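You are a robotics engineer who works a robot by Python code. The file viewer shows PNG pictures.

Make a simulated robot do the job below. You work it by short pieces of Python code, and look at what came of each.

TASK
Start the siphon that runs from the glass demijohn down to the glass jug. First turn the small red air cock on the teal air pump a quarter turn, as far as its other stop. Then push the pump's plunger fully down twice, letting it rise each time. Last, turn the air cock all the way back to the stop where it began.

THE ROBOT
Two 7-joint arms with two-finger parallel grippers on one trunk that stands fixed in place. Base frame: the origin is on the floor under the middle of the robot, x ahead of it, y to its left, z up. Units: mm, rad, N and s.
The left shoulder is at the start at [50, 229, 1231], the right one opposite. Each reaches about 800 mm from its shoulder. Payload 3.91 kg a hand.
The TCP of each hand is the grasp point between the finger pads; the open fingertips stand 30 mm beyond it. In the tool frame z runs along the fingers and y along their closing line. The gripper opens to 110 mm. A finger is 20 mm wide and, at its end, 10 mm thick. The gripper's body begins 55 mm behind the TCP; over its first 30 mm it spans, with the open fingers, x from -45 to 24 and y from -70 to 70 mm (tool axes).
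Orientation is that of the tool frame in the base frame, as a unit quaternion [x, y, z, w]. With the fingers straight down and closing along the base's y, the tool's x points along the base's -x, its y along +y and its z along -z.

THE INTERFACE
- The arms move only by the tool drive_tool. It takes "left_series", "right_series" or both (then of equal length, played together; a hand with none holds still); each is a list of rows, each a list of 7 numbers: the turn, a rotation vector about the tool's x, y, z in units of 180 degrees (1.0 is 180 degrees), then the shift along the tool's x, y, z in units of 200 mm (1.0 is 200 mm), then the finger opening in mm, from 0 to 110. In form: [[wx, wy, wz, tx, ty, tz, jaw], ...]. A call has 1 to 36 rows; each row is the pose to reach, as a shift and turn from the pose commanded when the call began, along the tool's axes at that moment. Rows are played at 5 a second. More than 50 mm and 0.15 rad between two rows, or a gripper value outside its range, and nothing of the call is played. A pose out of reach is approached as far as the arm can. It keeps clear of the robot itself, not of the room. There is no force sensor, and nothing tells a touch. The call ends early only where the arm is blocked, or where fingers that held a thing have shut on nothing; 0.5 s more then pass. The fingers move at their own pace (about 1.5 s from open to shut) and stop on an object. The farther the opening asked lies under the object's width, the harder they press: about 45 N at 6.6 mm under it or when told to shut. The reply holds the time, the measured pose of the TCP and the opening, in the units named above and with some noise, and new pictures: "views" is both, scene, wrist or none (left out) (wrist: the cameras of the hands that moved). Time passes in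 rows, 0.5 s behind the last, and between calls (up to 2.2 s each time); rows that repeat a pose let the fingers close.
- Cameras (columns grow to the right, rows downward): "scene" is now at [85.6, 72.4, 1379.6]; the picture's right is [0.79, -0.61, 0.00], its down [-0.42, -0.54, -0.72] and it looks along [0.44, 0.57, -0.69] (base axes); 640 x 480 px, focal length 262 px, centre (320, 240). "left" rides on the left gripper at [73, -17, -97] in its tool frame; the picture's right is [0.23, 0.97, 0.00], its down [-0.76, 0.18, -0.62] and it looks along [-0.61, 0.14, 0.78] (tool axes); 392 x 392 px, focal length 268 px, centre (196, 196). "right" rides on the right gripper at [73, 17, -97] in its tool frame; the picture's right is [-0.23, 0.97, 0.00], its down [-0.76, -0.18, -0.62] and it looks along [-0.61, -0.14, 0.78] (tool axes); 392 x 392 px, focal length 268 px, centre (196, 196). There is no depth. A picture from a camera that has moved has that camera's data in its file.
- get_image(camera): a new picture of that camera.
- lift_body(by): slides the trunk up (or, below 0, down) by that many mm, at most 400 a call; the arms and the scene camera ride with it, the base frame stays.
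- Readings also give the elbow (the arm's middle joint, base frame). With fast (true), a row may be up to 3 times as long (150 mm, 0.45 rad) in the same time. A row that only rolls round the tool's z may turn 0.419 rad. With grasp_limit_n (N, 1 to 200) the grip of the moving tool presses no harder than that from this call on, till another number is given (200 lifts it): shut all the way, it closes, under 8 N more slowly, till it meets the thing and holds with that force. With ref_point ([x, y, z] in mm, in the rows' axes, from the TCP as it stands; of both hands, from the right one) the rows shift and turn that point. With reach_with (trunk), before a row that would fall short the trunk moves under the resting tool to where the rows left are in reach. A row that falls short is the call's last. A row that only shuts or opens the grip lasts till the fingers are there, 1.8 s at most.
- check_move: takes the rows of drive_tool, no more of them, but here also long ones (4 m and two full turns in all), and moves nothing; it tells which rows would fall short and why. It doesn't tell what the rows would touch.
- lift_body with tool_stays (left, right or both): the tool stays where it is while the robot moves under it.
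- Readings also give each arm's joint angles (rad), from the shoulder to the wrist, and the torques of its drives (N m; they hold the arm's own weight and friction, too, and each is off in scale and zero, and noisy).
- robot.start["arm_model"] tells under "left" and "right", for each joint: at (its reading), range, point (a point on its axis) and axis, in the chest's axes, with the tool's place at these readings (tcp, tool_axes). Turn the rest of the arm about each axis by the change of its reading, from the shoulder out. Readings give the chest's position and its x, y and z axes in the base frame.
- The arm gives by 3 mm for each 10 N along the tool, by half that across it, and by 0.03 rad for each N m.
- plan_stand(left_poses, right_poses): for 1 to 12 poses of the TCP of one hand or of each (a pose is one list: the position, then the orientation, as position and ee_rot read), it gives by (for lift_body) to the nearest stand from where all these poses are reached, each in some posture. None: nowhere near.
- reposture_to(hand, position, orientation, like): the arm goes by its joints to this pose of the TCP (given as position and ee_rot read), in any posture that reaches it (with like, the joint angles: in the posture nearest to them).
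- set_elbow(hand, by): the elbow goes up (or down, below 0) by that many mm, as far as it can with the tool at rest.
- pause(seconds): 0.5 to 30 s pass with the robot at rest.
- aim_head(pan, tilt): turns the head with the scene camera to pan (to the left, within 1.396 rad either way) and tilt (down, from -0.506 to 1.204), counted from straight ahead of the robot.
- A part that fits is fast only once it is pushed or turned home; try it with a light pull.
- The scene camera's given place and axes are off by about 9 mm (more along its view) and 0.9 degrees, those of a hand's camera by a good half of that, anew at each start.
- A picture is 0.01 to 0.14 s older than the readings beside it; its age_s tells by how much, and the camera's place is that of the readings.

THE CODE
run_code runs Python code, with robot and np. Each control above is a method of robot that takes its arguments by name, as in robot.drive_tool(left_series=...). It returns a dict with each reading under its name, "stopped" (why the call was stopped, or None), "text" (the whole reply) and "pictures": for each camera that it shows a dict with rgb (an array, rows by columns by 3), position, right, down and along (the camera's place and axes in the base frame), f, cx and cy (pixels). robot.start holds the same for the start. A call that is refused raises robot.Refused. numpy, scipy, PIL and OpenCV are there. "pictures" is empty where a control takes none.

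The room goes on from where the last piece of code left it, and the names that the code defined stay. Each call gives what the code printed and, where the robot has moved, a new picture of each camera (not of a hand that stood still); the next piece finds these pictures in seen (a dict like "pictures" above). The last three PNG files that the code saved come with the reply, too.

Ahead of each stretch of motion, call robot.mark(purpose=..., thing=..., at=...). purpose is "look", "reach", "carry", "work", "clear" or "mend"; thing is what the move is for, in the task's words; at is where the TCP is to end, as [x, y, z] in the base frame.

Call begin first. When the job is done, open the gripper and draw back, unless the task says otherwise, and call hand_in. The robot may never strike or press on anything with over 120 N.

Request:
begin()

```text
The code runs in /workdir/runs/start0.
time_s: 0.0
left_position: [230.8, 265.8, 1268.1]
left_ee_rot: [-0.001, 1.0, -0.001, -0.001]
left_grip_width: 110.1
left_joint angles: [0.302, 2.241, 0.41, 2.276, -0.604, 1.621, -2.37]
left_joint torques: [2.04, 4.89, 3.89, -5.03, 0.03, -0.06, 0.01]
left_elbow: [8.1, 469.3, 1424.9]
right_position: [456.4, 14.5, 1226.1]
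right_ee_rot: [-0.001, 1.0, -0.001, 0.0]
right_grip_width: 109.9
right_joint angles: [2.112, 0.136, -1.737, 1.312, -1.031, 1.632, -1.995]
right_joint torques: [13.57, 1.67, 3.59, -3.27, -0.09, 0.12, 0.17]
right_elbow: [317.2, -250.5, 1389.2]
trunk travel left (down, up): [-451.0, 52.0]
chest position: [0.2, -0.1, 1231.5]
chest axes: [[1.0, 0.0004, 0.0], [-0.0004, 1.0, 0.0], [0.0, 0.0, 1.0]]
head pan, tilt: [0.909, 0.761]
at 0 s; pictures: scene, right, left
```

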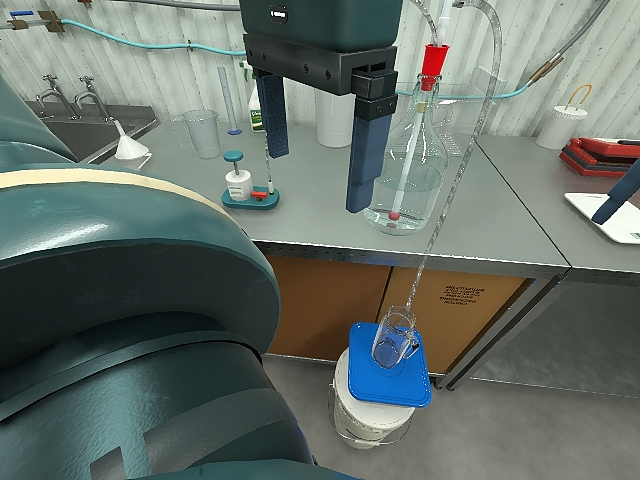

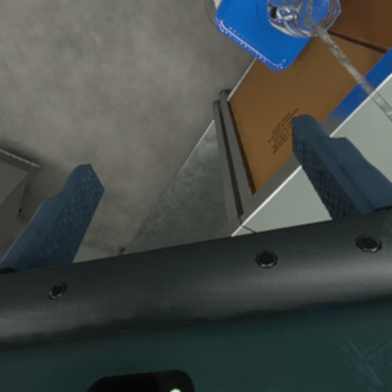

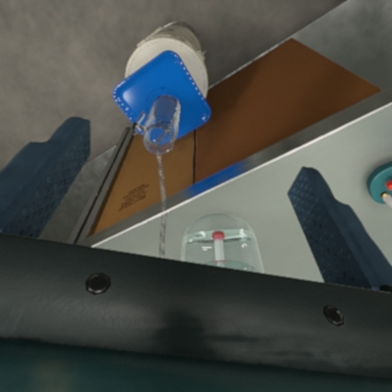

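```python
from PIL import Image
import json
s=robot.start
for k,v in s.items():
    if k not in('pictures','text'): print(k,v)
for c,p in s['pictures'].items():
    print(c,{k:v for k,v in p.items() if k!='rgb'})
def crop(p,box,scale,name):
    im=Image.fromarray(np.asarray(p['rgb']).astype(np.uint8)).crop(box)
    im=im.resize((int(im.width*scale),int(im.height*scale)),Image.BICUBIC); im.save(name)
crop(s['pictures']['scene'],(200,130,310,230),9,'a.png')
crop(s['pictures']['scene'],(160,0,640,480),2.2,'b.png')
crop(s['pictures']['left'],(312,140,392,240),9,'c.png')
```

```text
stopped None
time_s 0.0
left_position [230.8, 265.8, 1268.1]
left_ee_rot [-0.001, 1.0, -0.001, -0.001]
left_grip_width 110.1
left_joint angles [0.302, 2.241, 0.41, 2.276, -0.604, 1.621, -2.37]
left_joint torques [2.04, 4.89, 3.89, -5.03, 0.03, -0.06, 0.01]
left_elbow [8.1, 469.3, 1424.9]
right_position [456.4, 14.5, 1226.1]
right_ee_rot [-0.001, 1.0, -0.001, 0.0]
right_grip_width 109.9
right_joint angles [2.112, 0.136, -1.737, 1.312, -1.031, 1.632, -1.995]
right_joint torques [13.57, 1.67, 3.59, -3.27, -0.09, 0.12, 0.17]
right_elbow [317.2, -250.5, 1389.2]
trunk travel left (down, up) [-451.0, 52.0]
chest position [0.2, -0.1, 1231.5]
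chest axes [[1.0, 0.0004, 0.0], [-0.0004, 1.0, 0.0], [0.0, 0.0, 1.0]]
head pan, tilt [0.909, 0.761]
arm_model {'left': {'at': [0.30229, 2.2417, 0.41033, 2.27521, -0.60371, 1.62159, -2.36981], 'range': [[-1.15192, 2.96706], [-0.40143, 2.56563], [-2.56563, 2.56563], [0.03491, 2.51327], [-2.86234, 2.86234], [-2.00713, 2.00713], [-3.00197, 3.00197]], 'point': [[50.0, 164.6, 0.0], [50.0, 229.0, 0.0], [32.8, 301.8, 55.2], [8.3, 466.8, 195.4], [84.3, 408.7, 216.8], [230.4, 266.7, 227.2], [230.4, 266.7, 172.2]], 'axis': [[0.0, -1.0, 0.0], [0.9547, 0.0, 0.2977], [0.1851, -0.7832, -0.5935], [0.5946, 0.5701, -0.5669], [-0.7161, 0.6961, -0.051], [0.697, 0.717, 0.0], [-0.0002, 0.0001, 1.0]], 'slides': [False, False, False, False, False, False, False], 'tcp': [230.4, 266.7, 37.2], 'tool_axes': [[-1.0, -0.0005, -0.0002], [-0.0005, 1.0, -0.0001], [0.0002, -0.0001, -1.0]]}, 'right': {'at': [2.11237, 0.13579, -1.73573, 1.31179, -1.03184, 1.63153, -1.99474], 'range': [[-1.15192, 2.96706], [-0.40143, 2.56563], [-2.56563, 2.56563], [0.03491, 2.51327], [-2.86234, 2.86234], [-2.00713, 2.00713], [-3.00197, 3.00197]], 'point': [[50.0, -164.6, 0.0], [50.0, -229.0, 0.0], [129.0, -241.6, 47.5], [317.2, -251.4, 156.9], [371.9, -171.7, 173.0], [455.5, 14.0, 185.6], [455.5, 14.0, 130.6]], 'axis': [[0.0, -1.0, 0.0], [0.5155, 0.0, -0.8569], [0.849, -0.1354, 0.5108], [-0.4895, 0.1627, 0.8567], [0.4099, 0.9101, 0.0614], [-0.9118, 0.4107, 0.0002], [0.0001, 0.0007, -1.0]], 'slides': [False, False, False, False, False, False, False], 'tcp': [455.6, 14.1, -4.4], 'tool_axes': [[-1.0, -0.0008, -0.0001], [-0.0008, 1.0, 0.0007], [0.0001, 0.0007, -1.0]]}}
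scene {'position': array([  85.6,   72.4, 1379.6]), 'right': array([ 0.7892, -0.6142,  0.    ]), 'down': array([-0.4239, -0.5447, -0.7236]), 'along': array([ 0.4444,  0.571 , -0.6902]), 'f': 261.7, 'cx': 320.0, 'cy': 240.0, 'age_s': 0.014}
right {'position': array([ 382. ,   29.9, 1323. ]), 'right': array([2.249e-01, 9.744e-01, 4.000e-04]), 'down': array([ 0.7623, -0.1762,  0.6228]), 'along': array([ 0.6069, -0.1398, -0.7824]), 'f': 268.5, 'cx': 196.0, 'cy': 196.0, 'age_s': 0.035}
left {'position': array([ 156.7,  250.4, 1366.1]), 'right': array([-2.270e-01,  9.739e-01, -1.000e-04]), 'down': array([0.7616, 0.1776, 0.6232]), 'along': array([ 0.6069,  0.1415, -0.7821]), 'f': 268.5, 'cx': 196.0, 'cy': 196.0, 'age_s': 0.023}
at 0 s; pictures: a.png, b.png, c.png
```

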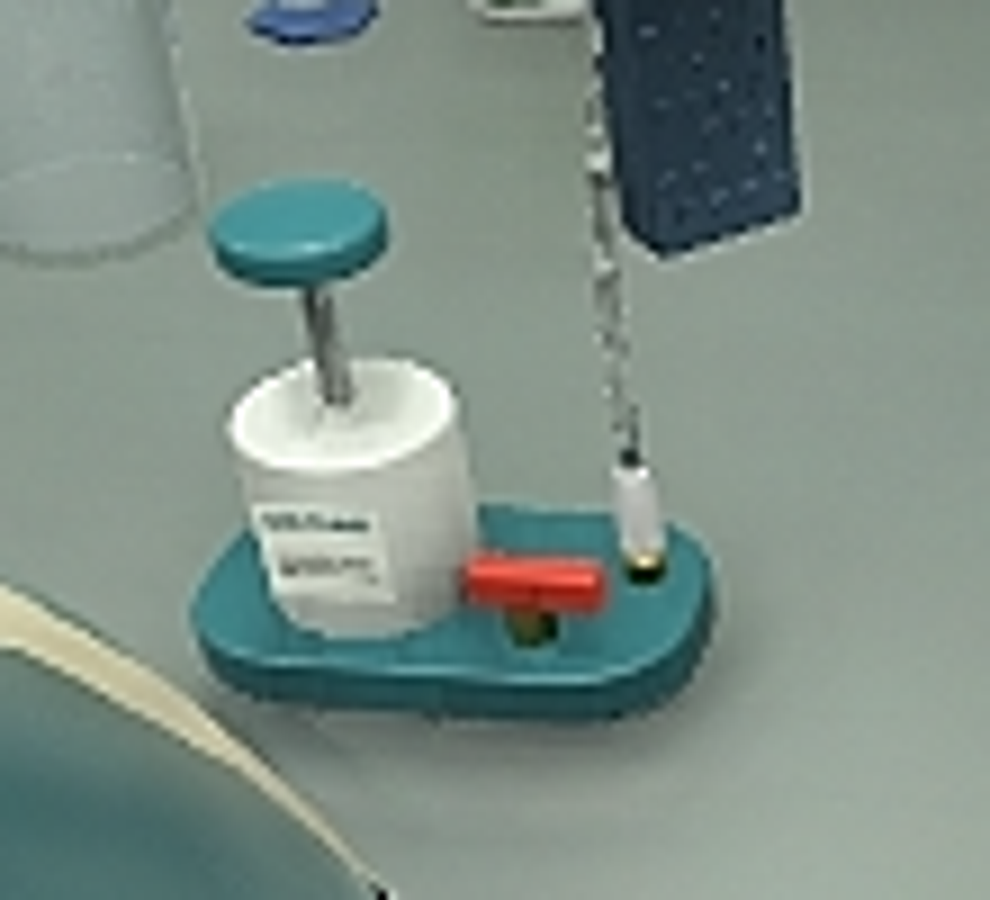

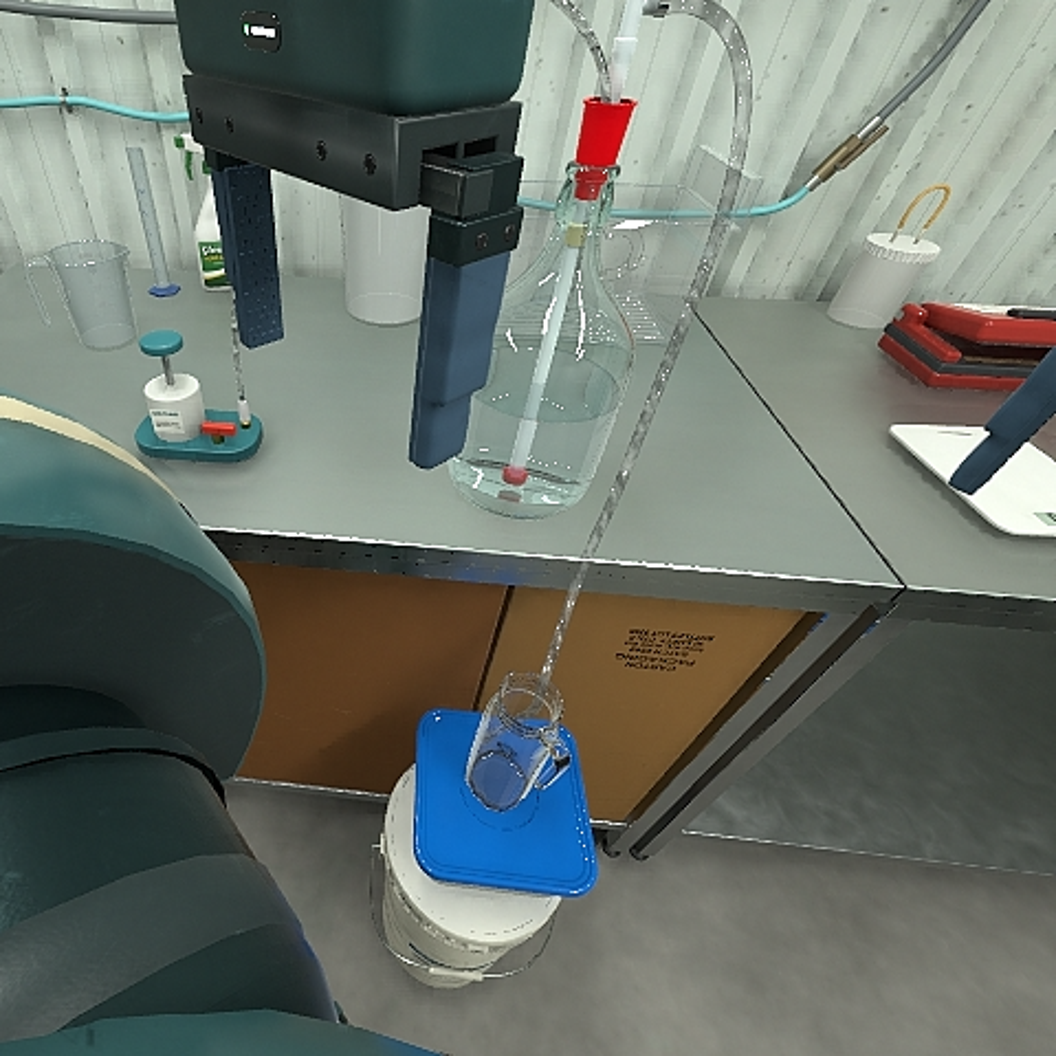

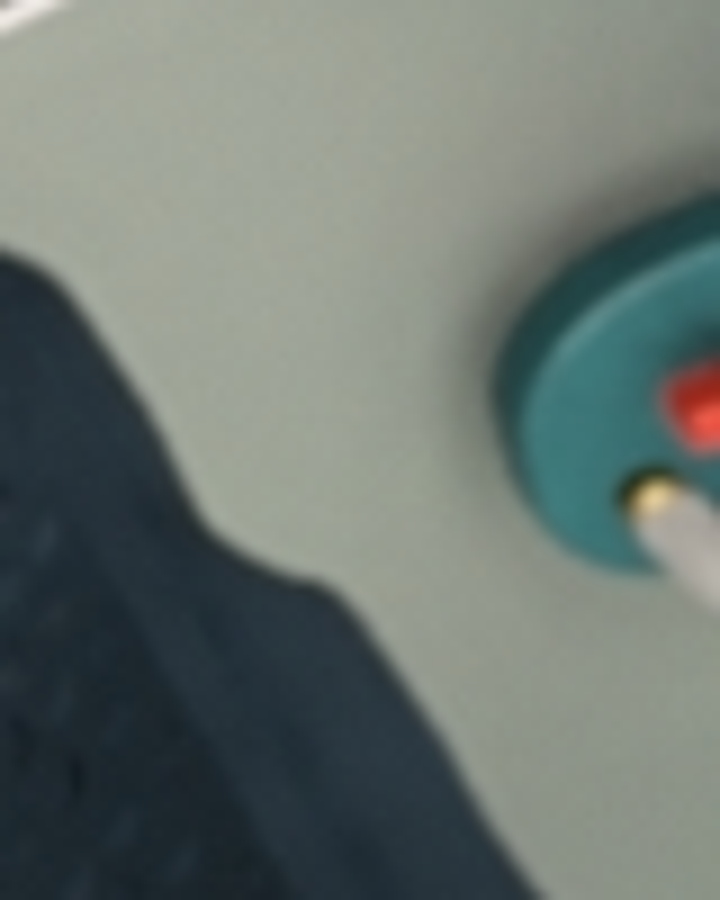

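```python
from scipy.spatial.transform import Rotation as R
np.set_printoptions(precision=3,suppress=True)
def ray(p,u,v):
    d=np.array(p['along'])+np.array(p['right'])*(u-p['cx'])/p['f']+np.array(p['down'])*(v-p['cy'])/p['f']
    return np.array(p['position'],float),d/np.linalg.norm(d)
def tri(obs):
    A=np.zeros((3,3));b=np.zeros(3);rs=[ray(*o) for o in obs]
    for o,d in rs:
        M=np.eye(3)-np.outer(d,d);A+=M;b+=M@o
    x=np.linalg.solve(A,b)
    return x,[round(float(np.linalg.norm(np.cross(x-o,d))),1) for o,d in rs]
def onz(p,u,v,z):
    o,d=ray(p,u,v);return o+d*(z-o[2])/d[2]
def proj(p,x):
    d=np.array(x,float)-p['position'];z=d@p['along']
    return np.array([p['cx']+p['f']*(d@p['right'])/z,p['cy']+p['f']*(d@p['down'])/z])
S0=s['pictures']['scene'];L0=s['pictures']['left'];R0=s['pictures']['right']
print('brass',tri([(S0,271.7,192.8),(L0,384.4,195.2)]))
print('cock end',tri([(S0,267,195),(L0,387.5,185)]))
print('cane foot',tri([(S0,394,216),(L0,219,235)]))
print('corner',tri([(S0,571,267),(R0,243,226)]))
print('corner',tri([(S0,571,267),(R0,243,226),(L0,80,250)]))
for z in (850,880,900,920):
    print(z,onz(S0,571,267,z),onz(S0,255,240,z),onz(L0,390,102,z),onz(L0,92,246,z),onz(R0,243,226,z))
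```

```text
brass (array([409.335, 732.071, 908.13 ]), [7.0, 7.0])
cock end (array([374.178, 697.212, 931.335]), [5.1, 5.1])
cane foot (array([637.845, 422.724, 890.712]), [0.9, 0.9])
corner (array([811.065,  31.17 , 902.395]), [5.5, 5.5])
corner (array([897.712,  33.351, 821.191]), [22.8, 4.4, 20.0])
850 [887.143  20.964 850.   ] [276.187 627.592 850.   ] [247.633 654.364 850.   ] [805.032  93.36  850.   ] [867.408  37.252 850.   ]
880 [841.738  23.877 880.   ] [265.391 596.142 880.   ] [242.347 630.882 880.   ] [767.346 102.488 880.   ] [836.621  36.786 880.   ]
900 [811.468  25.82  900.   ] [258.193 575.176 900.   ] [238.823 615.228 900.   ] [742.222 108.574 900.   ] [816.097  36.475 900.   ]
920 [781.199  27.762 920.   ] [250.996 554.209 920.   ] [235.299 599.573 920.   ] [717.097 114.66  920.   ] [795.572  36.164 920.   ]
at 0 s; pictures: none, as the robot has not moved
```

```python
robot.mark(purpose="look",thing="air pump and its air tube",at=[230.8,265.8,1268.1])
r=robot.aim_head(pan=1.0,tilt=0.5)
S1=r['pictures']['scene']
print({k:v for k,v in S1.items() if k!='rgb'})
crop(S1,(160,0,640,360),2.4,'b.png')
u,v=proj(S1,[380,730,930]);print(u,v)
crop(S1,(int(u)-50,int(v)-60,int(u)+50,int(v)+40),9,'a.png')
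```

```text
{'position': array([  84.5,   86. , 1405.1]), 'right': array([ 0.842, -0.54 ,  0.   ]), 'down': array([-0.259, -0.403, -0.878]), 'along': array([ 0.474,  0.739, -0.479]), 'f': 261.7, 'cx': 320.0, 'cy': 240.0, 'age_s': 0.031}
289.24062297925775 265.1482596785707
at 1 s; pictures: scene, b.png, a.png
```

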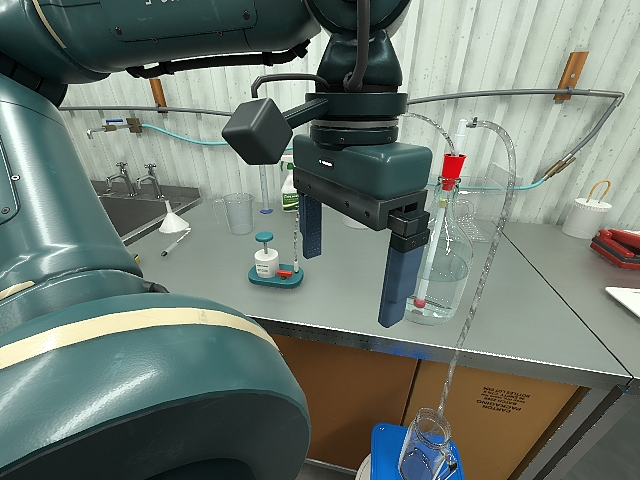

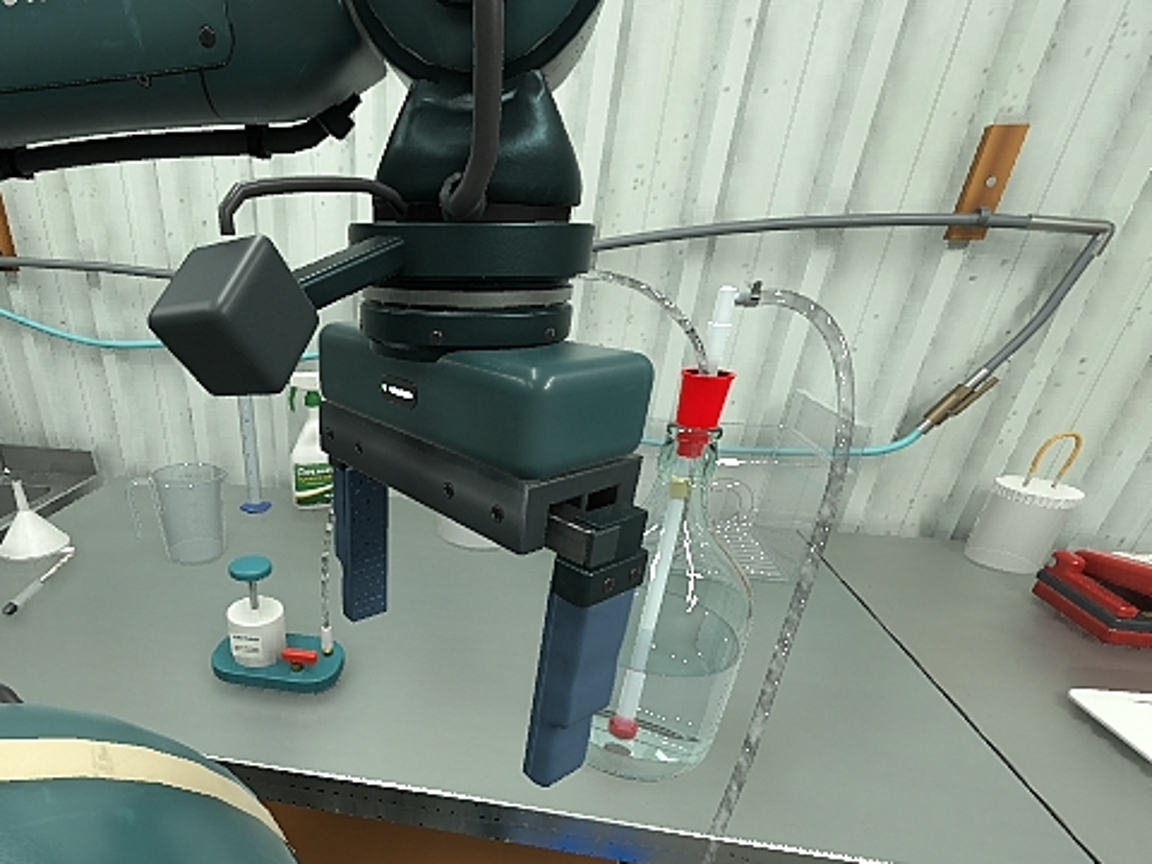

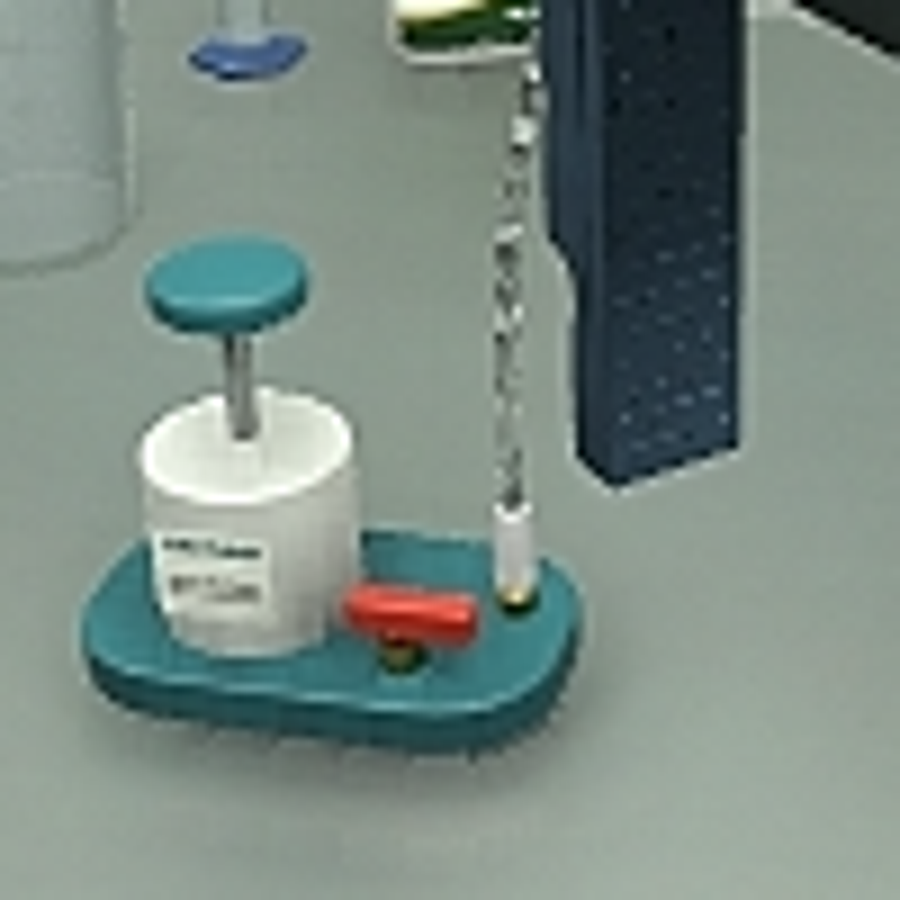

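```python
def c1(x,y): return 239+x/9,205+y/9
def c0(x,y): return 200+x/9,130+y/9
for zb in (905,920):
    print('zb',zb)
    for n,a,b in [('brass',(645,572),(517,603)),('stem',(535,630),(403,658)),('barrel front foot',(365,634),(250,655)),('base L',(195,620),(85,625)),('base R',(710,590),(578,615)),('front edge1',(300,668),(200,688)),('front edge2',(600,680),(430,712))]:
        print(n,onz(S0,*c0(*a),zb),onz(S1,*c1(*b),zb))
    for n,a,b in [('cockL',(465,570),(345,598)),('cockR',(607,575),(478,612))]:
        print(n,onz(S0,*c0(*a),zb+27),onz(S1,*c1(*b),zb+27))
    for dz in (50,60,70):
        print('barrel top',dz,onz(S0,*c0(343,413),zb+dz),onz(S1,*c1(247,446),zb+dz))
    for dz in (110,120,130):
        print('cap top',dz,onz(S0,*c0(299,220),zb+dz),onz(S1,*c1(227,274),zb+dz))
print(tri([(S0,437,46),(S1,455,156)]))
for z in (1250,1280,1310): print(onz(S0,437,46,z))
```

```text
zb 905
brass [401.453 732.288 905.   ] [397.327 715.659 905.   ]
stem [353.014 724.506 905.   ] [348.203 708.173 905.   ]
barrel front foot [305.315 758.594 905.   ] [303.818 738.717 905.   ]
base L [262.137 802.872 905.   ] [261.115 787.146 905.   ]
base R [413.884 708.193 905.   ] [412.295 697.31  905.   ]
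front edge1 [279.04  753.766 905.   ] [282.06  730.433 905.   ]
front edge2 [356.305 684.924 905.   ] [342.701 675.884 905.   ]
cockL [335.99  733.237 932.   ] [332.07  716.188 932.   ]
cockR [372.438 701.058 932.   ] [366.779 684.215 932.   ]
barrel top 50 [335.01 814.62 955.  ] [329.694 791.271 955.   ]
barrel top 60 [329.136 797.14  965.   ] [324.246 775.602 965.   ]
barrel top 70 [323.262 779.659 975.   ] [318.799 759.933 975.   ]
cap top 110 [ 343.828  838.138 1015.   ] [ 336.278  810.41  1015.   ]
cap top 120 [ 336.745  817.136 1025.   ] [ 329.824  791.84  1025.   ]
cap top 130 [ 329.663  796.133 1035.   ] [ 323.37  773.27 1035.  ]
zb 920
brass [391.47  711.432 920.   ] [387.944 696.773 920.   ]
stem [344.562 703.896 920.   ] [340.294 689.511 920.   ]
barrel front foot [298.371 736.906 920.   ] [297.24  719.139 920.   ]
base L [256.557 779.785 920.   ] [255.818 766.116 920.   ]
base R [403.509 688.098 920.   ] [402.463 678.975 920.   ]
front edge1 [272.926 732.231 920.   ] [276.134 711.104 920.   ]
front edge2 [347.749 665.565 920.   ] [334.957 658.191 920.   ]
cockL [327.599 711.091 947.   ] [324.221 696.207 947.   ]
cockR [362.826 679.991 947.   ] [357.829 665.248 947.   ]
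barrel top 50 [326.199 788.4   970.   ] [321.523 767.768 970.   ]
barrel top 60 [320.325 770.919 980.   ] [316.075 752.098 980.   ]
barrel top 70 [314.451 753.439 990.   ] [310.628 736.429 990.   ]
cap top 110 [ 333.204  806.635 1030.   ] [ 326.597  782.555 1030.   ]
cap top 120 [ 326.121  785.632 1040.   ] [ 320.142  763.986 1040.   ]
cap top 130 [ 319.039  764.63  1050.   ] [ 313.688  745.416 1050.   ]
(array([ 500.676,  333.703, 1322.253]), [0.2, 0.2])
[1022.244  662.458 1250.   ]
[ 805.429  525.871 1280.   ]
[ 588.613  389.283 1310.   ]
at 1 s; pictures: none, as the robot has not moved
```

```python
r=robot.get_image(camera='scene'); S1b=r['pictures']['scene']
print({k:v for k,v in S1b.items() if k!='rgb'})
crop(S1b,(239,205,339,305),9,'a.png')
def ori(lean,tilt,roll=0):
    a=np.radians(lean);t=np.radians(tilt);L=np.array([np.cos(a),np.sin(a),0]);U=np.array([0,0,1.])
    z=-np.sin(t)*L-np.cos(t)*U;x=-np.cos(t)*L+np.sin(t)*U;y=np.cross(z,x)
    return R.from_matrix(np.c_[x,y,z])*R.from_rotvec([0,0,np.radians(roll)])
cmd={'p':np.array(s['left_position']),'R':R.from_quat(s['left_ee_rot']),'g':110.}
def rows_of(poses):
    out=[]
    for p,Q,g in poses:
        out.append([*((cmd['R'].inv()*Q).as_rotvec()/np.pi),*(cmd['R'].inv().apply(np.array(p)-cmd['p'])/200),float(g)])
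    return [[float(v) for v in r_] for r_ in out]
def ease(n):
    t=np.arange(1,n+1)/n
    return 0.4*t+0.6*(3*t**2-2*t**3)
def seg(a,b,n,via=None):
    out=[];dr=(a[1].inv()*b[1]).as_rotvec()
    for u in ease(n):
        pa,pb=np.array(a[0],float),np.array(b[0],float)
        p=pa+(pb-pa)*u if via is None else (1-u)**2*pa+2*u*(1-u)*np.array(via,float)+u*u*pb
        out.append((p,a[1]*R.from_rotvec(dr*u),a[2]+(b[2]-a[2])*u))
    return out
def cur(): return (cmd['p'].copy(),cmd['R'],cmd['g'])
log=[]
def go(poses,views='both',**kw):
    r=robot.drive_tool(left_series=rows_of(poses),views=views,**kw)
    cmd['p'],cmd['R'],cmd['g']=np.array(poses[-1][0],float),poses[-1][1],poses[-1][2]
    e=(R.from_quat(r['left_ee_rot'])*cmd['R'].inv()).as_rotvec()
    print('t',r['time_s'],'stopped',r['stopped'],'pos',r['left_position'],'err',np.array(r['left_position'])-cmd['p'],'rot err',e,'grip',r['left_grip_width'])
    print('  q',r['left_joint angles'],'tau',r['left_joint torques'],'elbow',r['left_elbow'],'chest',r.get('chest position'))
    log.append(r);return r
P1=([325,595,1110],ori(-88,55),44)
path=seg(cur(),P1,18)
print(robot.check_move(left_series=rows_of(path))['text'])
C=np.array([348,708,935.])
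def at_cock(lean,tilt,d=22):
    Q=ori(lean,tilt);return (C-Q.apply([0,0,d]),Q,30)
print(robot.check_move(left_series=rows_of(path+[at_cock(l,52) for l in (-42,-60,-80,-100,-120,-135)]))['text'])
```

```text
{'position': array([  84.5,   86. , 1405.1]), 'right': array([ 0.842, -0.54 ,  0.   ]), 'down': array([-0.259, -0.403, -0.878]), 'along': array([ 0.474,  0.739, -0.479]), 'f': 261.7, 'cx': 320.0, 'cy': 240.0, 'age_s': 0.031}
left hand would fall short: row 8, 9, 10, 11, 12, 13, 14, 15, 16, 17, 18 (row 8: joint 6, 7 at its end (1 is at the shoulder); short by 15.0 mm and 0.07 rad; another posture of the arm reaches the last pose; with reach_with the robot looks for a place from which the rows are in reach)
left hand would fall short: row 8, 9, 10, 11, 12, 13, 14, 15, 16, 17, 18, 19, 20, 21, 22, 23, 24 (row 8: joint 6, 7 at its end (1 is at the shoulder); short by 15.0 mm and 0.07 rad; another posture of the arm reaches the last pose; with reach_with the robot looks for a place from which the rows are in reach)
at 1 s; pictures: scene, a.png
```

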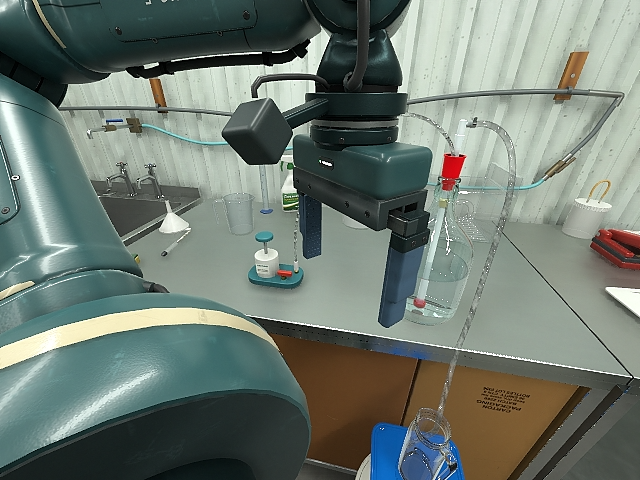

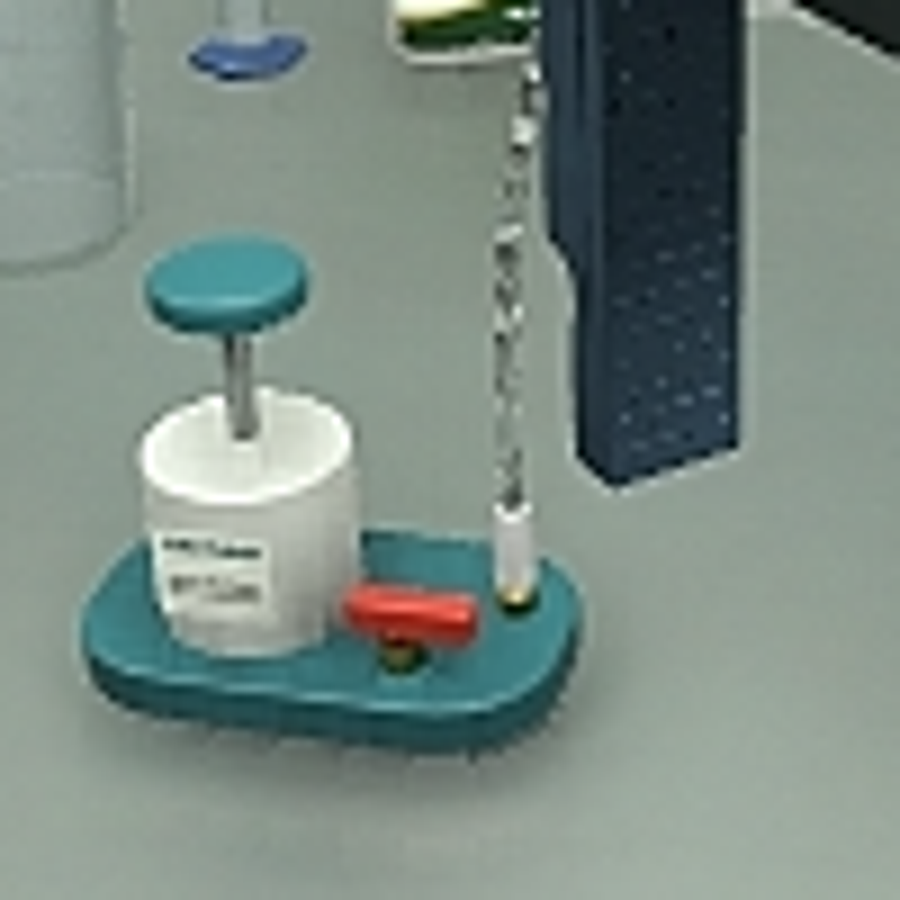

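```python
from scipy.optimize import least_squares
AM=s['arm_model']['left'];Q0=np.array(AM['at']);RG=np.array(AM['range']);PT=np.array(AM['point']);AX=np.array(AM['axis']);AX/=np.linalg.norm(AX,axis=1)[:,None]
def rotm(a,t):
    K=np.array([[0,-a[2],a[1]],[a[2],0,-a[0]],[-a[1],a[0],0]]);return np.eye(3)+np.sin(t)*K+(1-np.cos(t))*K@K
def fk(q,cz=1231.5,full=False):
    M=np.eye(3);t=np.array([0,0,cz]);pts=[];axs=[]
    for i in range(7):
        pts.append(M@PT[i]+t);axs.append(M@AX[i])
        Ri=rotm(AX[i],q[i]-Q0[i]);t=t+M@(PT[i]-Ri@PT[i]);M=M@Ri
    p=M@np.array(AM['tcp'])+t;O=M@np.array(AM['tool_axes']).T
    return (p,O,np.array(pts),np.array(axs)) if full else (p,O)
def ik(p,Q,q0,cz=1231.5,w=0.05):
    Qm=Q.as_matrix()
    def f(q):
        a,O=fk(q,cz);return np.r_[a-p,200*R.from_matrix(O@Qm.T).as_rotvec(),w*(q-q0)]
    o=least_squares(f,np.clip(q0,RG[:,0]+.02,RG[:,1]-.02),bounds=(RG[:,0]+.01,RG[:,1]-.01),max_nfev=80)
    return o.x,np.linalg.norm(o.fun[:6])
rng=np.random.default_rng(0)
for roll in (0,180):
  for lean in (-42,-88,-135):
    p,Q,_=at_cock(lean,50);Q=ori(lean,50,roll)
    print('roll',roll,'lean',lean)
    sol=[]
    for k in range(14):
        q,e=ik(p,Q,rng.uniform(RG[:,0],RG[:,1]) if k else Q0)
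        if e<1: sol.append((q,fk(q,full=True)[2][3]))
    for q,el in sorted(sol,key=lambda a:a[1][2]): print('   ',q.round(2),el.round())
```

```text
roll 0 lean -42
    [0.72 0.71 0.12 0.76 2.69 1.83 1.69] [ 219.  432. 1068.]
    [ 1.03  0.35  1.2   0.76 -1.69 -1.42 -1.67] [ 298.  352. 1092.]
    [ 0.8   0.94 -0.58  0.76  0.26 -1.85 -1.19] [ 198.  473. 1110.]
    [ 0.81  0.95 -0.62  0.76 -2.85  1.85  1.97] [ 198.  475. 1113.]
    [ 1.3   0.33  1.77  0.76 -2.38 -1.19 -1.55] [ 326.  347. 1150.]
    [ 1.34  0.34  1.86  0.76 -2.5  -1.16 -1.51] [ 327.  350. 1161.]
    [ 1.41  0.36  2.02  0.76 -2.72 -1.12 -1.44] [ 328.  356. 1178.]
    [ 1.53  1.   -2.3   0.76  1.4  -1.54 -0.9 ] [ 229.  482. 1210.]
    [ 1.61  0.51  2.54  0.76  2.85 -1.11 -1.18] [ 315.  391. 1224.]
roll 0 lean -88
    [0.62 0.12 1.07 1.53 2.27 1.11 0.45] [235. 282. 988.]
    [ 1.04 -0.01  1.52  1.53 -1.15 -0.73 -2.99] [ 317.  247. 1074.]
    [ 1.48  0.08  2.    1.53 -1.36 -0.28  2.99] [ 356.  272. 1196.]
    [ 1.97  1.45 -2.56  1.53 -2.42  1.26  2.08] [ 102.  535. 1235.]
    [-0.95  1.77  0.28  1.53  0.79 -1.2  -1.  ] [ 116.  532. 1255.]
    [ 1.69  0.21  2.23  1.53  2.12  0.03 -0.75] [ 349.  308. 1255.]
    [ 1.69  0.21  2.23  1.53 -0.98 -0.03  2.34] [ 349.  309. 1256.]
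    [ 1.69  0.21  2.23  1.53  2.18  0.03 -0.81] [ 349.  309. 1256.]
    [ 1.71  0.22  2.25  1.53 -0.17 -0.02  1.51] [ 348.  313. 1261.]
    [ 1.75  0.25  2.29  1.53 -1.99  0.05 -2.99] [ 344.  321. 1270.]
    [ 1.8   0.3   2.36  1.53  1.36 -0.12 -0.14] [ 337.  335. 1285.]
roll 0 lean -135
    [ 0.12  0.37  1.04  1.68  0.29 -1.2   2.91] [ 93. 356. 951.]
    [-0.33  0.67  0.79  1.68 -2.64  1.    0.29] [ -13.  433. 1006.]
    [ 0.75  0.16  1.49  1.68 -0.08 -1.27  2.21] [ 257.  300. 1011.]
    [-0.6   0.88  0.72  1.68 -2.58  0.85  0.6 ] [ -43.  475. 1067.]
    [-0.86  1.05  0.72  1.68 -2.57  0.72  0.88] [ -49.  504. 1126.]
    [ 0.77  1.8  -1.51  1.68  0.27 -0.46 -1.3 ] [  15.  535. 1270.]
    [ 0.27  1.83 -1.14  1.68  0.11 -0.44 -1.  ] [  41.  533. 1295.]
    [ 2.03  0.66  2.35  1.68  2.57  0.75 -2.4 ] [ 267.  432. 1322.]
    [-0.47  2.03 -0.74  1.68  2.85  0.47  2.9 ] [ 120.  512. 1338.]
    [ 2.39  0.94  2.43  1.68 -0.47 -0.56  0.2 ] [ 179.  487. 1347.]
roll 180 lean -42
    [ 1.07  0.34  1.29  0.76  1.34  1.38 -1.66] [ 304.  349. 1100.]
    [ 1.15  0.32  1.46  0.76 -2.   -1.3   1.51] [ 314.  346. 1117.]
    [ 0.89  1.   -0.84  0.76 -2.67  1.82 -1.11] [ 198.  482. 1128.]
    [ 1.32  0.33  1.82  0.76  0.7   1.17 -1.53] [ 327.  348. 1156.]
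    [ 1.3   1.06 -1.78  0.76 -2.07  1.66 -0.95] [ 212.  489. 1183.]
    [ 1.44  1.03 -2.09  0.76  1.26 -1.59  2.22] [ 221.  486. 1199.]
    [ 1.51  1.   -2.27  0.76  1.38 -1.55  2.24] [ 228.  482. 1209.]
    [ 1.53  1.   -2.32  0.76 -1.72  1.53 -0.9 ] [ 230.  481. 1211.]
    [ 1.61  0.51  2.54  0.76  2.85 -1.11  1.96] [ 315.  391. 1224.]
roll 180 lean -88
    [ 0.34  0.33  0.76  1.53 -0.6  -1.35  0.72] [161. 342. 964.]
    [ 0.16  0.54  0.54  1.53  2.78  1.48 -2.17] [109. 398. 978.]
    [ 0.58  0.14  1.02  1.53 -0.84 -1.15  0.48] [225. 289. 982.]
    [ 1.09 -0.01  1.57  1.53 -1.18 -0.68  0.12] [ 324.  247. 1087.]
    [-0.1   1.27 -0.1   1.53  0.39 -1.46  1.74] [  61.  524. 1136.]
    [ 1.35  0.03  1.86  1.53 -1.31 -0.42 -0.05] [ 351.  258. 1159.]
    [1.48 0.08 2.   1.53 1.78 0.28 2.99] [ 356.  272. 1196.]
    [ 1.6   1.48 -2.12  1.53  0.68 -1.29  2.03] [  94.  536. 1222.]
    [1.6  0.14 2.13 1.53 1.77 0.15 2.87] [ 355.  290. 1229.]
    [1.7  0.21 2.24 1.53 2.38 0.02 2.12] [ 349.  310. 1258.]
    [-0.87  1.9   0.06  1.53 -2.26  1.1  -0.9 ] [ 140.  522. 1281.]
    [-1.1   2.56 -0.5   1.53  1.28 -0.48  2.69] [ 284.  408. 1329.]
roll 180 lean -135
    [ 0.18  0.33  1.08  1.68  0.26 -1.22 -0.3 ] [110. 347. 951.]
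    [-0.24  0.6   0.83  1.68  0.47 -1.05  0.18] [  5. 416. 988.]
    [-0.27  0.63  0.81  1.68  0.48 -1.03  0.23] [ -3. 423. 995.]
    [-0.76  0.99  0.71  1.68  0.57 -0.77  0.78] [ -49.  495. 1105.]
    [1.25 0.22 1.87 1.68 2.8  1.16 1.68] [ 331.  316. 1132.]
    [ 1.75  1.89 -2.21  1.68 -2.66  0.57 -1.82] [ -28.  528. 1205.]
    [ 1.68  1.87 -2.17  1.68 -2.67  0.55 -1.78] [ -25.  530. 1212.]
    [ 1.31  1.82 -1.91  1.68  0.39 -0.5   1.57] [  -8.  534. 1240.]
    [ 1.04  1.81 -1.72  1.68 -2.81  0.48 -1.43] [   3.  535. 1256.]
    [ 1.04  1.81 -1.71  1.68 -2.81  0.48 -1.43] [   3.  535. 1256.]
    [ 0.87  1.8  -1.58  1.68 -2.85  0.47 -1.35] [  11.  535. 1265.]
    [-0.79  2.23 -0.71  1.68  2.65  0.57  0.25] [ 188.  482. 1347.]
at 1 s; pictures: none, as the robot has not moved
```

```python
for seed in ([0.3,2.0,-0.5,2.0,0,-1,-1.3],[0.8,1.8,-1.3,2.0,0.3,-1,-1.3],[0.,2.0,0,2.0,0,-1,-1.3]):
    q1,e=ik(np.array(P1[0]),P1[1],np.array(seed));print('q1',q1,e)
    for u in np.linspace(0,1,7):
        p,O,pts,_=fk(Q0+(q1-Q0)*u,full=True);print('   ',p.round(),O[:,2].round(2),'elbow',pts[3].round(),'wrist',pts[5].round())
    q=q1
    for lean in (-80,-60,-42,-60,-90,-120,-135):
        p,Q,_=at_cock(lean,50);q,e=ik(p,Q,q);print('  lean',lean,q.round(2),round(e,1),fk(q,full=True)[2][3].round())
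```

```text
q1 [ 0.233  1.785 -0.418  2.051  0.817 -1.76  -1.109] 0.00031908290256598917
    [ 230.  267. 1269.] [ 0. -0. -1.] elbow [   8.  467. 1427.] wrist [ 230.  267. 1459.]
    [ 296.  192. 1290.] [ 0.2  -0.59 -0.78] elbow [  17.  483. 1408.] wrist [ 258.  305. 1438.]
    [ 386.  193. 1350.] [ 0.55 -0.78 -0.31] elbow [  26.  497. 1387.] wrist [ 282.  341. 1408.]
    [ 472.  288. 1373.] [ 0.89 -0.45  0.01] elbow [  34.  509. 1365.] wrist [ 302.  373. 1370.]
    [ 505.  433. 1316.] [ 0.98  0.17 -0.05] elbow [  42.  519. 1341.] wrist [ 318.  401. 1325.]
    [ 449.  551. 1204.] [ 0.64  0.67 -0.37] elbow [  48.  528. 1317.] wrist [ 327.  424. 1274.]
    [ 325.  595. 1110.] [-0.03  0.82 -0.57] elbow [  54.  534. 1292.] wrist [ 330.  439. 1219.]
  lean -80 [ 0.29  1.34 -0.57  1.45  0.52 -1.52 -1.24] 0.0 [  89.  528. 1159.]
  lean -60 [ 0.6   1.16 -0.68  1.16  0.47 -1.75 -1.19] 0.0 [ 140.  508. 1128.]
  lean -42 [ 0.85  0.98 -0.74  0.76  0.39 -1.84 -1.14] 0.0 [ 198.  479. 1121.]
  lean -60 [ 0.63  1.17 -0.73  1.16  0.49 -1.74 -1.17] 0.0 [ 141.  509. 1132.]
  lean -90 [ 0.42  1.5  -0.86  1.55  0.59 -1.32 -1.2 ] 0.0 [  77.  537. 1202.]
  lean -120 [ 0.34  1.76 -1.08  1.7   0.41 -0.74 -1.17] 0.0 [  46.  537. 1273.]
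  lean -135 [ 0.39  1.82 -1.22  1.68  0.16 -0.44 -1.08] 0.0 [  34.  534. 1288.]
q1 [ 0.238  1.782 -0.422  2.051  0.815 -1.762 -1.111] 0.005493519206883107
    [ 230.  267. 1269.] [ 0. -0. -1.] elbow [   8.  467. 1427.] wrist [ 230.  267. 1459.]
    [ 296.  192. 1290.] [ 0.2  -0.59 -0.78] elbow [  17.  483. 1408.] wrist [ 258.  305. 1438.]
    [ 386.  193. 1350.] [ 0.55 -0.78 -0.31] elbow [  26.  497. 1387.] wrist [ 282.  341. 1408.]
    [ 472.  289. 1373.] [ 0.9  -0.45  0.02] elbow [  34.  509. 1364.] wrist [ 302.  374. 1370.]
    [ 505.  433. 1317.] [ 0.98  0.17 -0.05] elbow [  41.  520. 1341.] wrist [ 317.  402. 1325.]
    [ 449.  551. 1204.] [ 0.64  0.67 -0.37] elbow [  48.  528. 1316.] wrist [ 327.  424. 1274.]
    [ 325.  595. 1110.] [-0.03  0.82 -0.57] elbow [  54.  534. 1291.] wrist [ 330.  439. 1219.]
  lean -80 [ 0.29  1.34 -0.57  1.45  0.52 -1.52 -1.24] 0.0 [  89.  529. 1159.]
  lean -60 [ 0.6   1.16 -0.69  1.16  0.47 -1.75 -1.19] 0.0 [ 140.  508. 1128.]
  lean -42 [ 0.85  0.98 -0.74  0.76  0.39 -1.83 -1.14] 0.0 [ 198.  479. 1121.]
  lean -60 [ 0.63  1.17 -0.74  1.16  0.5  -1.74 -1.17] 0.0 [ 141.  509. 1133.]
  lean -90 [ 0.43  1.5  -0.87  1.55  0.59 -1.32 -1.19] 0.0 [  77.  537. 1202.]
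  lean -120 [ 0.35  1.76 -1.09  1.7   0.41 -0.74 -1.17] 0.0 [  45.  537. 1272.]
  lean -135 [ 0.4   1.82 -1.23  1.68  0.16 -0.44 -1.09] 0.0 [  33.  534. 1288.]
q1 [ 0.054  1.909 -0.331  2.051  0.909 -1.656 -1.019] 1.3453418934732814e-05
    [ 230.  267. 1269.] [ 0. -0. -1.] elbow [   8.  467. 1427.] wrist [ 230.  267. 1459.]
    [ 293.  189. 1284.] [ 0.17 -0.58 -0.8 ] elbow [  21.  479. 1414.] wrist [ 262.  300. 1436.]
    [ 383.  183. 1334.] [ 0.5  -0.78 -0.37] elbow [  33.  490. 1399.] wrist [ 289.  332. 1405.]
    [ 475.  270. 1351.] [ 0.87 -0.49 -0.08] elbow [  43.  500. 1383.] wrist [ 310.  363. 1366.]
    [ 512.  411. 1295.] [ 0.98  0.1  -0.14] elbow [  52.  509. 1366.] wrist [ 325.  392. 1322.]
    [ 456.  537. 1192.] [ 0.65  0.63 -0.42] elbow [  59.  517. 1348.] wrist [ 332.  417. 1272.]
    [ 325.  595. 1110.] [-0.03  0.82 -0.57] elbow [  64.  524. 1329.] wrist [ 330.  439. 1219.]
  lean -80 [ 0.24  1.32 -0.49  1.45  0.5  -1.53 -1.26] 0.0 [  88.  527. 1153.]
  lean -60 [ 0.59  1.15 -0.66  1.16  0.46 -1.75 -1.19] 0.0 [ 140.  507. 1126.]
  lean -42 [ 0.84  0.97 -0.71  0.76  0.37 -1.84 -1.15] 0.0 [ 198.  478. 1119.]
  lean -60 [ 0.61  1.16 -0.71  1.16  0.48 -1.74 -1.18] 0.0 [ 140.  508. 1130.]
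  lean -90 [ 0.39  1.49 -0.83  1.55  0.59 -1.32 -1.2 ] 0.0 [  77.  537. 1201.]
  lean -120 [ 0.31  1.76 -1.06  1.7   0.41 -0.74 -1.16] 0.0 [  47.  537. 1274.]
  lean -135 [ 0.37  1.82 -1.21  1.68  0.15 -0.44 -1.07] 0.0 [  35.  534. 1290.]
at 1 s; pictures: none, as the robot has not moved
```

```python
import cv2
def ori2(lean,tilt,xaz):
    a=np.radians(lean);t=np.radians(tilt);z=-np.array([np.sin(t)*np.cos(a),np.sin(t)*np.sin(a),np.cos(t)])
    h=np.array([np.cos(np.radians(xaz)),np.sin(np.radians(xaz)),0]);y=np.cross(z,h);y/=np.linalg.norm(y)
    return R.from_matrix(np.c_[np.cross(y,z),y,z])
Rs=R.from_quat(s['left_ee_rot'])
def cam_at(p,Q):
    d={k:Q.apply(np.array([-1,1,-1])*L0[k]) for k in('right','down','along')}
    d.update(position=np.array(p)+Q.apply([73,-17,-97]),f=268.5,cx=196,cy=196);return d
def preview(p,Q,g):
    c=cam_at(p,Q);im=np.full((392,392,3),200,np.uint8)
    def hull(pts,col): cv2.fillConvexPoly(im,cv2.convexHull(np.array([proj(c,x) for x in pts]).astype(np.int32)),col)
    def cyl(x,y,r,z0,z1): return [[x+r*np.cos(a),y+r*np.sin(a),z] for a in np.linspace(0,6.28,16) for z in(z0,z1)]
    hull(cyl(318,762,45,890,905)+cyl(368,715,45,890,905),(0,120,130));hull(cyl(320,765,30,905,975),(255,255,255));hull(cyl(320,765,22,1027,1037),(0,160,170));hull(cyl(396,718,4,905,1080),(90,90,90))
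    hull(cyl(335,720,6,925,940)+cyl(364,694,6,925,940),(255,0,0))
    for sg in(-1,1): hull([np.array(p)+Q.apply([x,sg*(g/2+y),z]) for x in(-10,10) for y in(0,10) for z in(-40,30)],(20,30,90))
    cv2.fillConvexPoly(im,np.array([[0,234],[392,290],[392,392],[0,392]]),(30,30,30));return im
cands=[([335,615,1075],ori2(-125,25,-42),70),([350,615,1075],ori2(-125,18,-50),70),([345,610,1075],ori2(-125,12,-65),70)]
Image.fromarray(np.hstack([preview(*c) for c in cands])).save('a.png')
for c in cands:
    print(robot.check_move(left_series=rows_of(seg(cur(),c,24)))['text'])
    q,e=ik(np.array(c[0]),c[1],Q0+np.array([0,0,0,0,0,0,1.5]));print(q,e)
```

```text
every row is in reach
[ 0.344  2.08  -0.748  1.847 -1.595  0.886 -0.578] 0.0005618246867858668
every row is in reach
[ 0.204  2.034 -0.591  1.708 -1.412  0.985 -0.865] 0.00027310153885370253
every row is in reach
[ 0.165  2.026 -0.549  1.65  -1.29   1.065 -1.223] 0.0007949496563821548
at 1 s; pictures: scene, a.png
```

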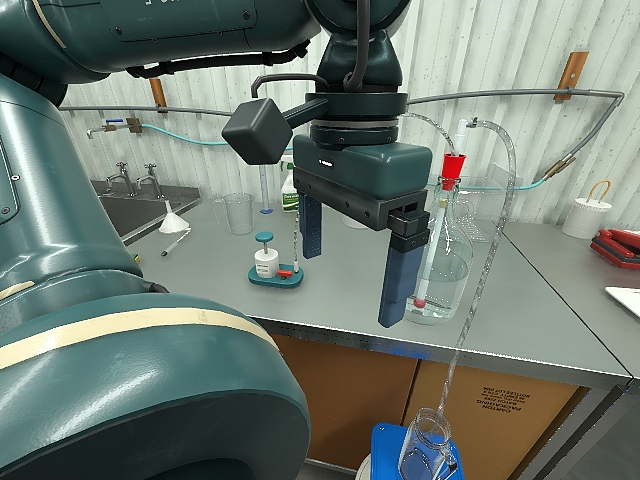

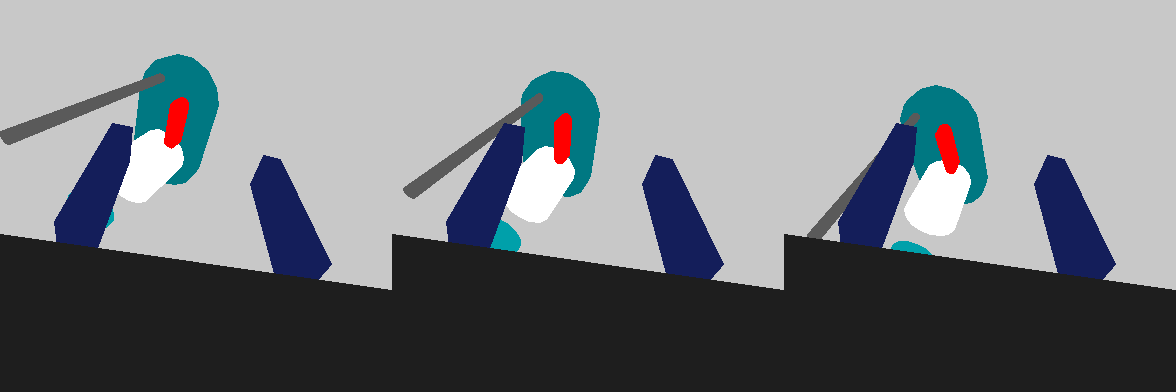

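```python
P1=([325,622,1070],ori2(-112,28,-48),90)
Image.fromarray(preview(*P1)).save('c.png')
path=seg(cur(),P1,22)
t=robot.check_move(left_series=rows_of(path))['text'];print(t)
if 'every row' in t:
    robot.mark(purpose="reach",thing="red air cock",at=P1[0])
    r=go(path)
    L1=r['pictures']['left'];S2=r['pictures']['scene']
    crop(L1,(40,20,300,280),4,'a.png')
```

```text
every row is in reach
t 6.0 stopped None pos [326.0, 623.3, 1070.9] err [1.  1.3 0.9] rot err [ 0.006 -0.002  0.001] grip 90.2
  q [0.513, 1.977, -0.815, 1.869, -1.812, 1.087, -0.585] tau [3.6, 9.73, 7.17, -1.66, -0.38, -0.31, -0.03] elbow [7.3, 518.4, 1333.7] chest [0.2, -0.1, 1231.5]
at 6 s; pictures: scene, left, c.png, a.png
```

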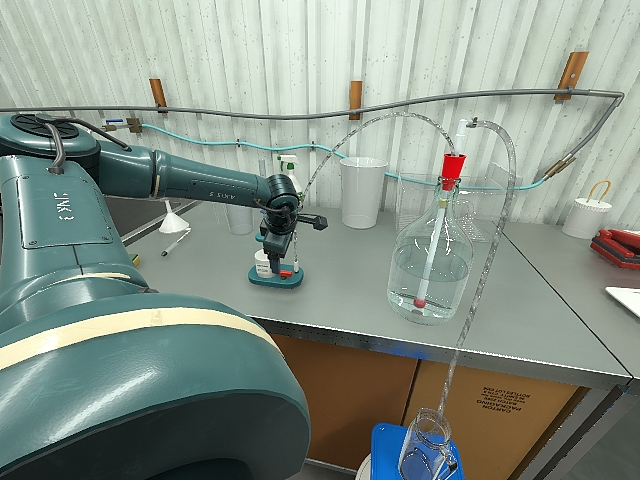

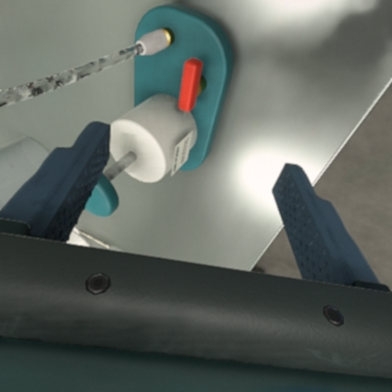

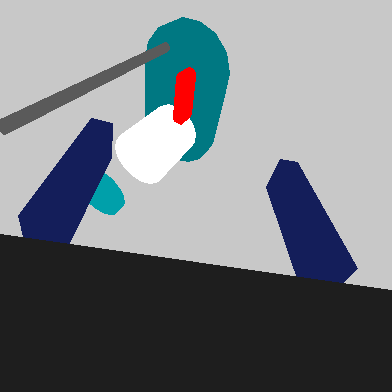

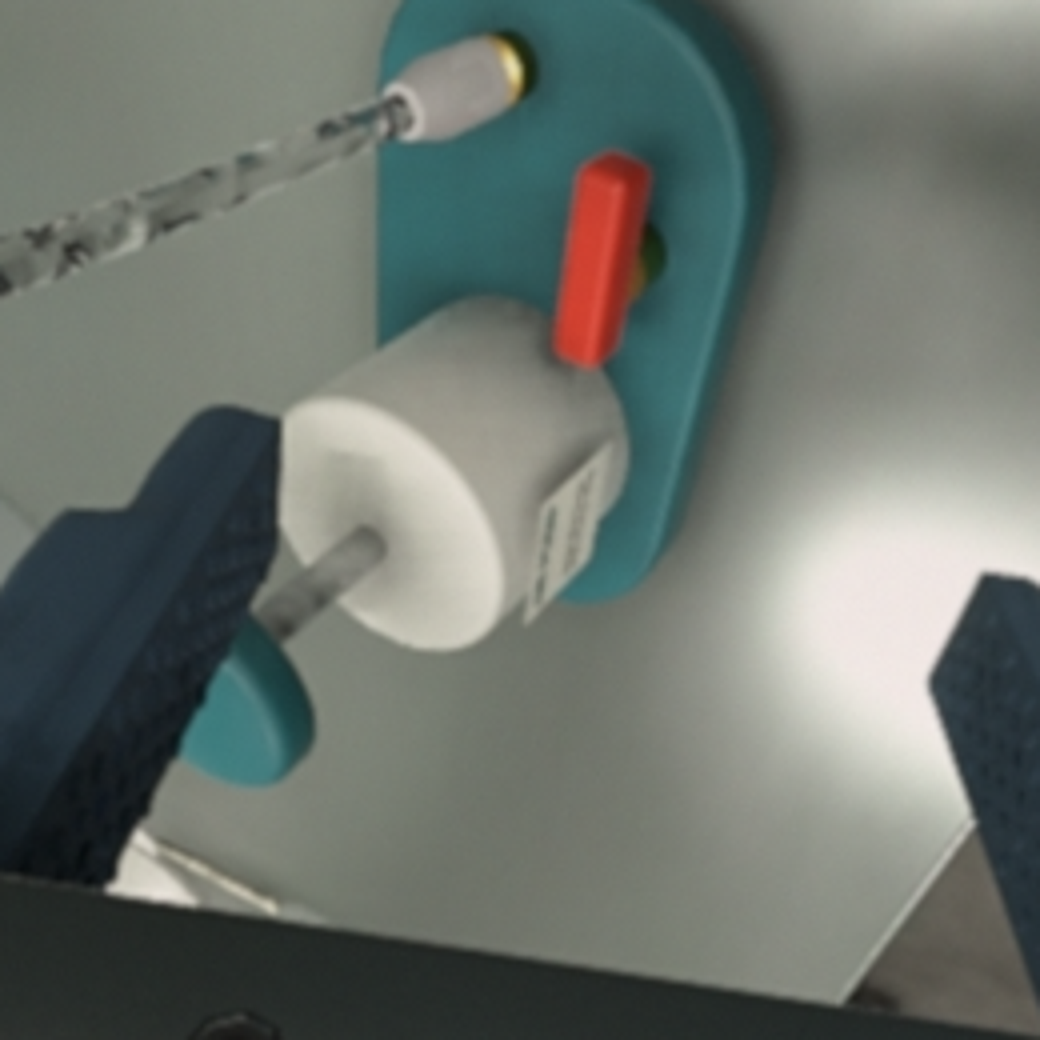

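```python
def avg(cam,n=6):
    ps=[robot.get_image(camera=cam)['pictures'][cam] for _ in range(n)]
    d=dict(ps[0])
    for k in('rgb','position','right','down','along'): d[k]=np.mean([np.asarray(p[k],float) for p in ps],0)
    return d
print({k:v for k,v in L1.items() if k!='rgb'})
from PIL import ImageDraw
def grid(p,box,sc,name,step=10,pts=(),gamma=1):
    a=(255*(np.asarray(p['rgb'],float)/255)**gamma).astype(np.uint8)
    im=Image.fromarray(a).crop(box);im=im.resize((im.width*sc,im.height*sc),Image.BICUBIC);d=ImageDraw.Draw(im)
    for x in range((box[0]//step+1)*step,box[2],step):
        d.text(((x-box[0])*sc+2,0),str(x),fill=(255,255,0))
        for y in range((box[1]//step+1)*step,box[3],step):
            X,Y=(x-box[0])*sc,(y-box[1])*sc;d.line([X-2,Y,X+2,Y],fill=(255,255,0));d.line([X,Y-2,X,Y+2],fill=(255,255,0));d.text((0,Y),str(y),fill=(255,255,0))
    for u,v in pts:
        X,Y=(u-box[0])*sc,(v-box[1])*sc;d.ellipse([X-1.5,Y-1.5,X+1.5,Y+1.5],fill=(0,255,0))
    im.save(name)
grid(L1,(120,0,245,125),8,'a.png',gamma=.7)
grid(S2,(235,190,340,295),10,'b.png',gamma=.7)
grid(L1,(60,105,330,225),5,'c.png',gamma=.6)
print('brass L0 L1',tri([(L0,384.4,195.2),(L1,167,37.5)]))
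print('brass S1 L1',tri([(S1,*c1(517,597)),(L1,167,37.5)]))
print('brass S0 L1',tri([(S0,271.7,192.8),(L1,167,37.5)]))
print('rod foot',tri([(S1,*c1(246,433)),(L1,131.5,156.5)]),tri([(S0,*c0(338,400)),(L1,131.5,156.5)]))
```

```text
{'position': array([ 372.1,  542.4, 1150.3]), 'right': array([-0.488, -0.739, -0.465]), 'down': array([-0.778,  0.127,  0.615]), 'along': array([-0.395,  0.662, -0.637]), 'f': 268.5, 'cx': 196.0, 'cy': 196.0, 'age_s': 0.038}
brass L0 L1 (array([395.832, 688.27 , 946.618]), [2.7, 2.7])
brass S1 L1 (array([400.865, 717.569, 904.018]), [2.4, 2.4])
brass S0 L1 (array([396.409, 708.495, 920.471]), [5.7, 5.7])
rod foot (array([325.02 , 779.399, 970.207]), [2.0, 2.0]) (array([324.245, 779.872, 976.269]), [3.3, 3.3])
at 6 s; pictures: a.png, b.png, c.png
```

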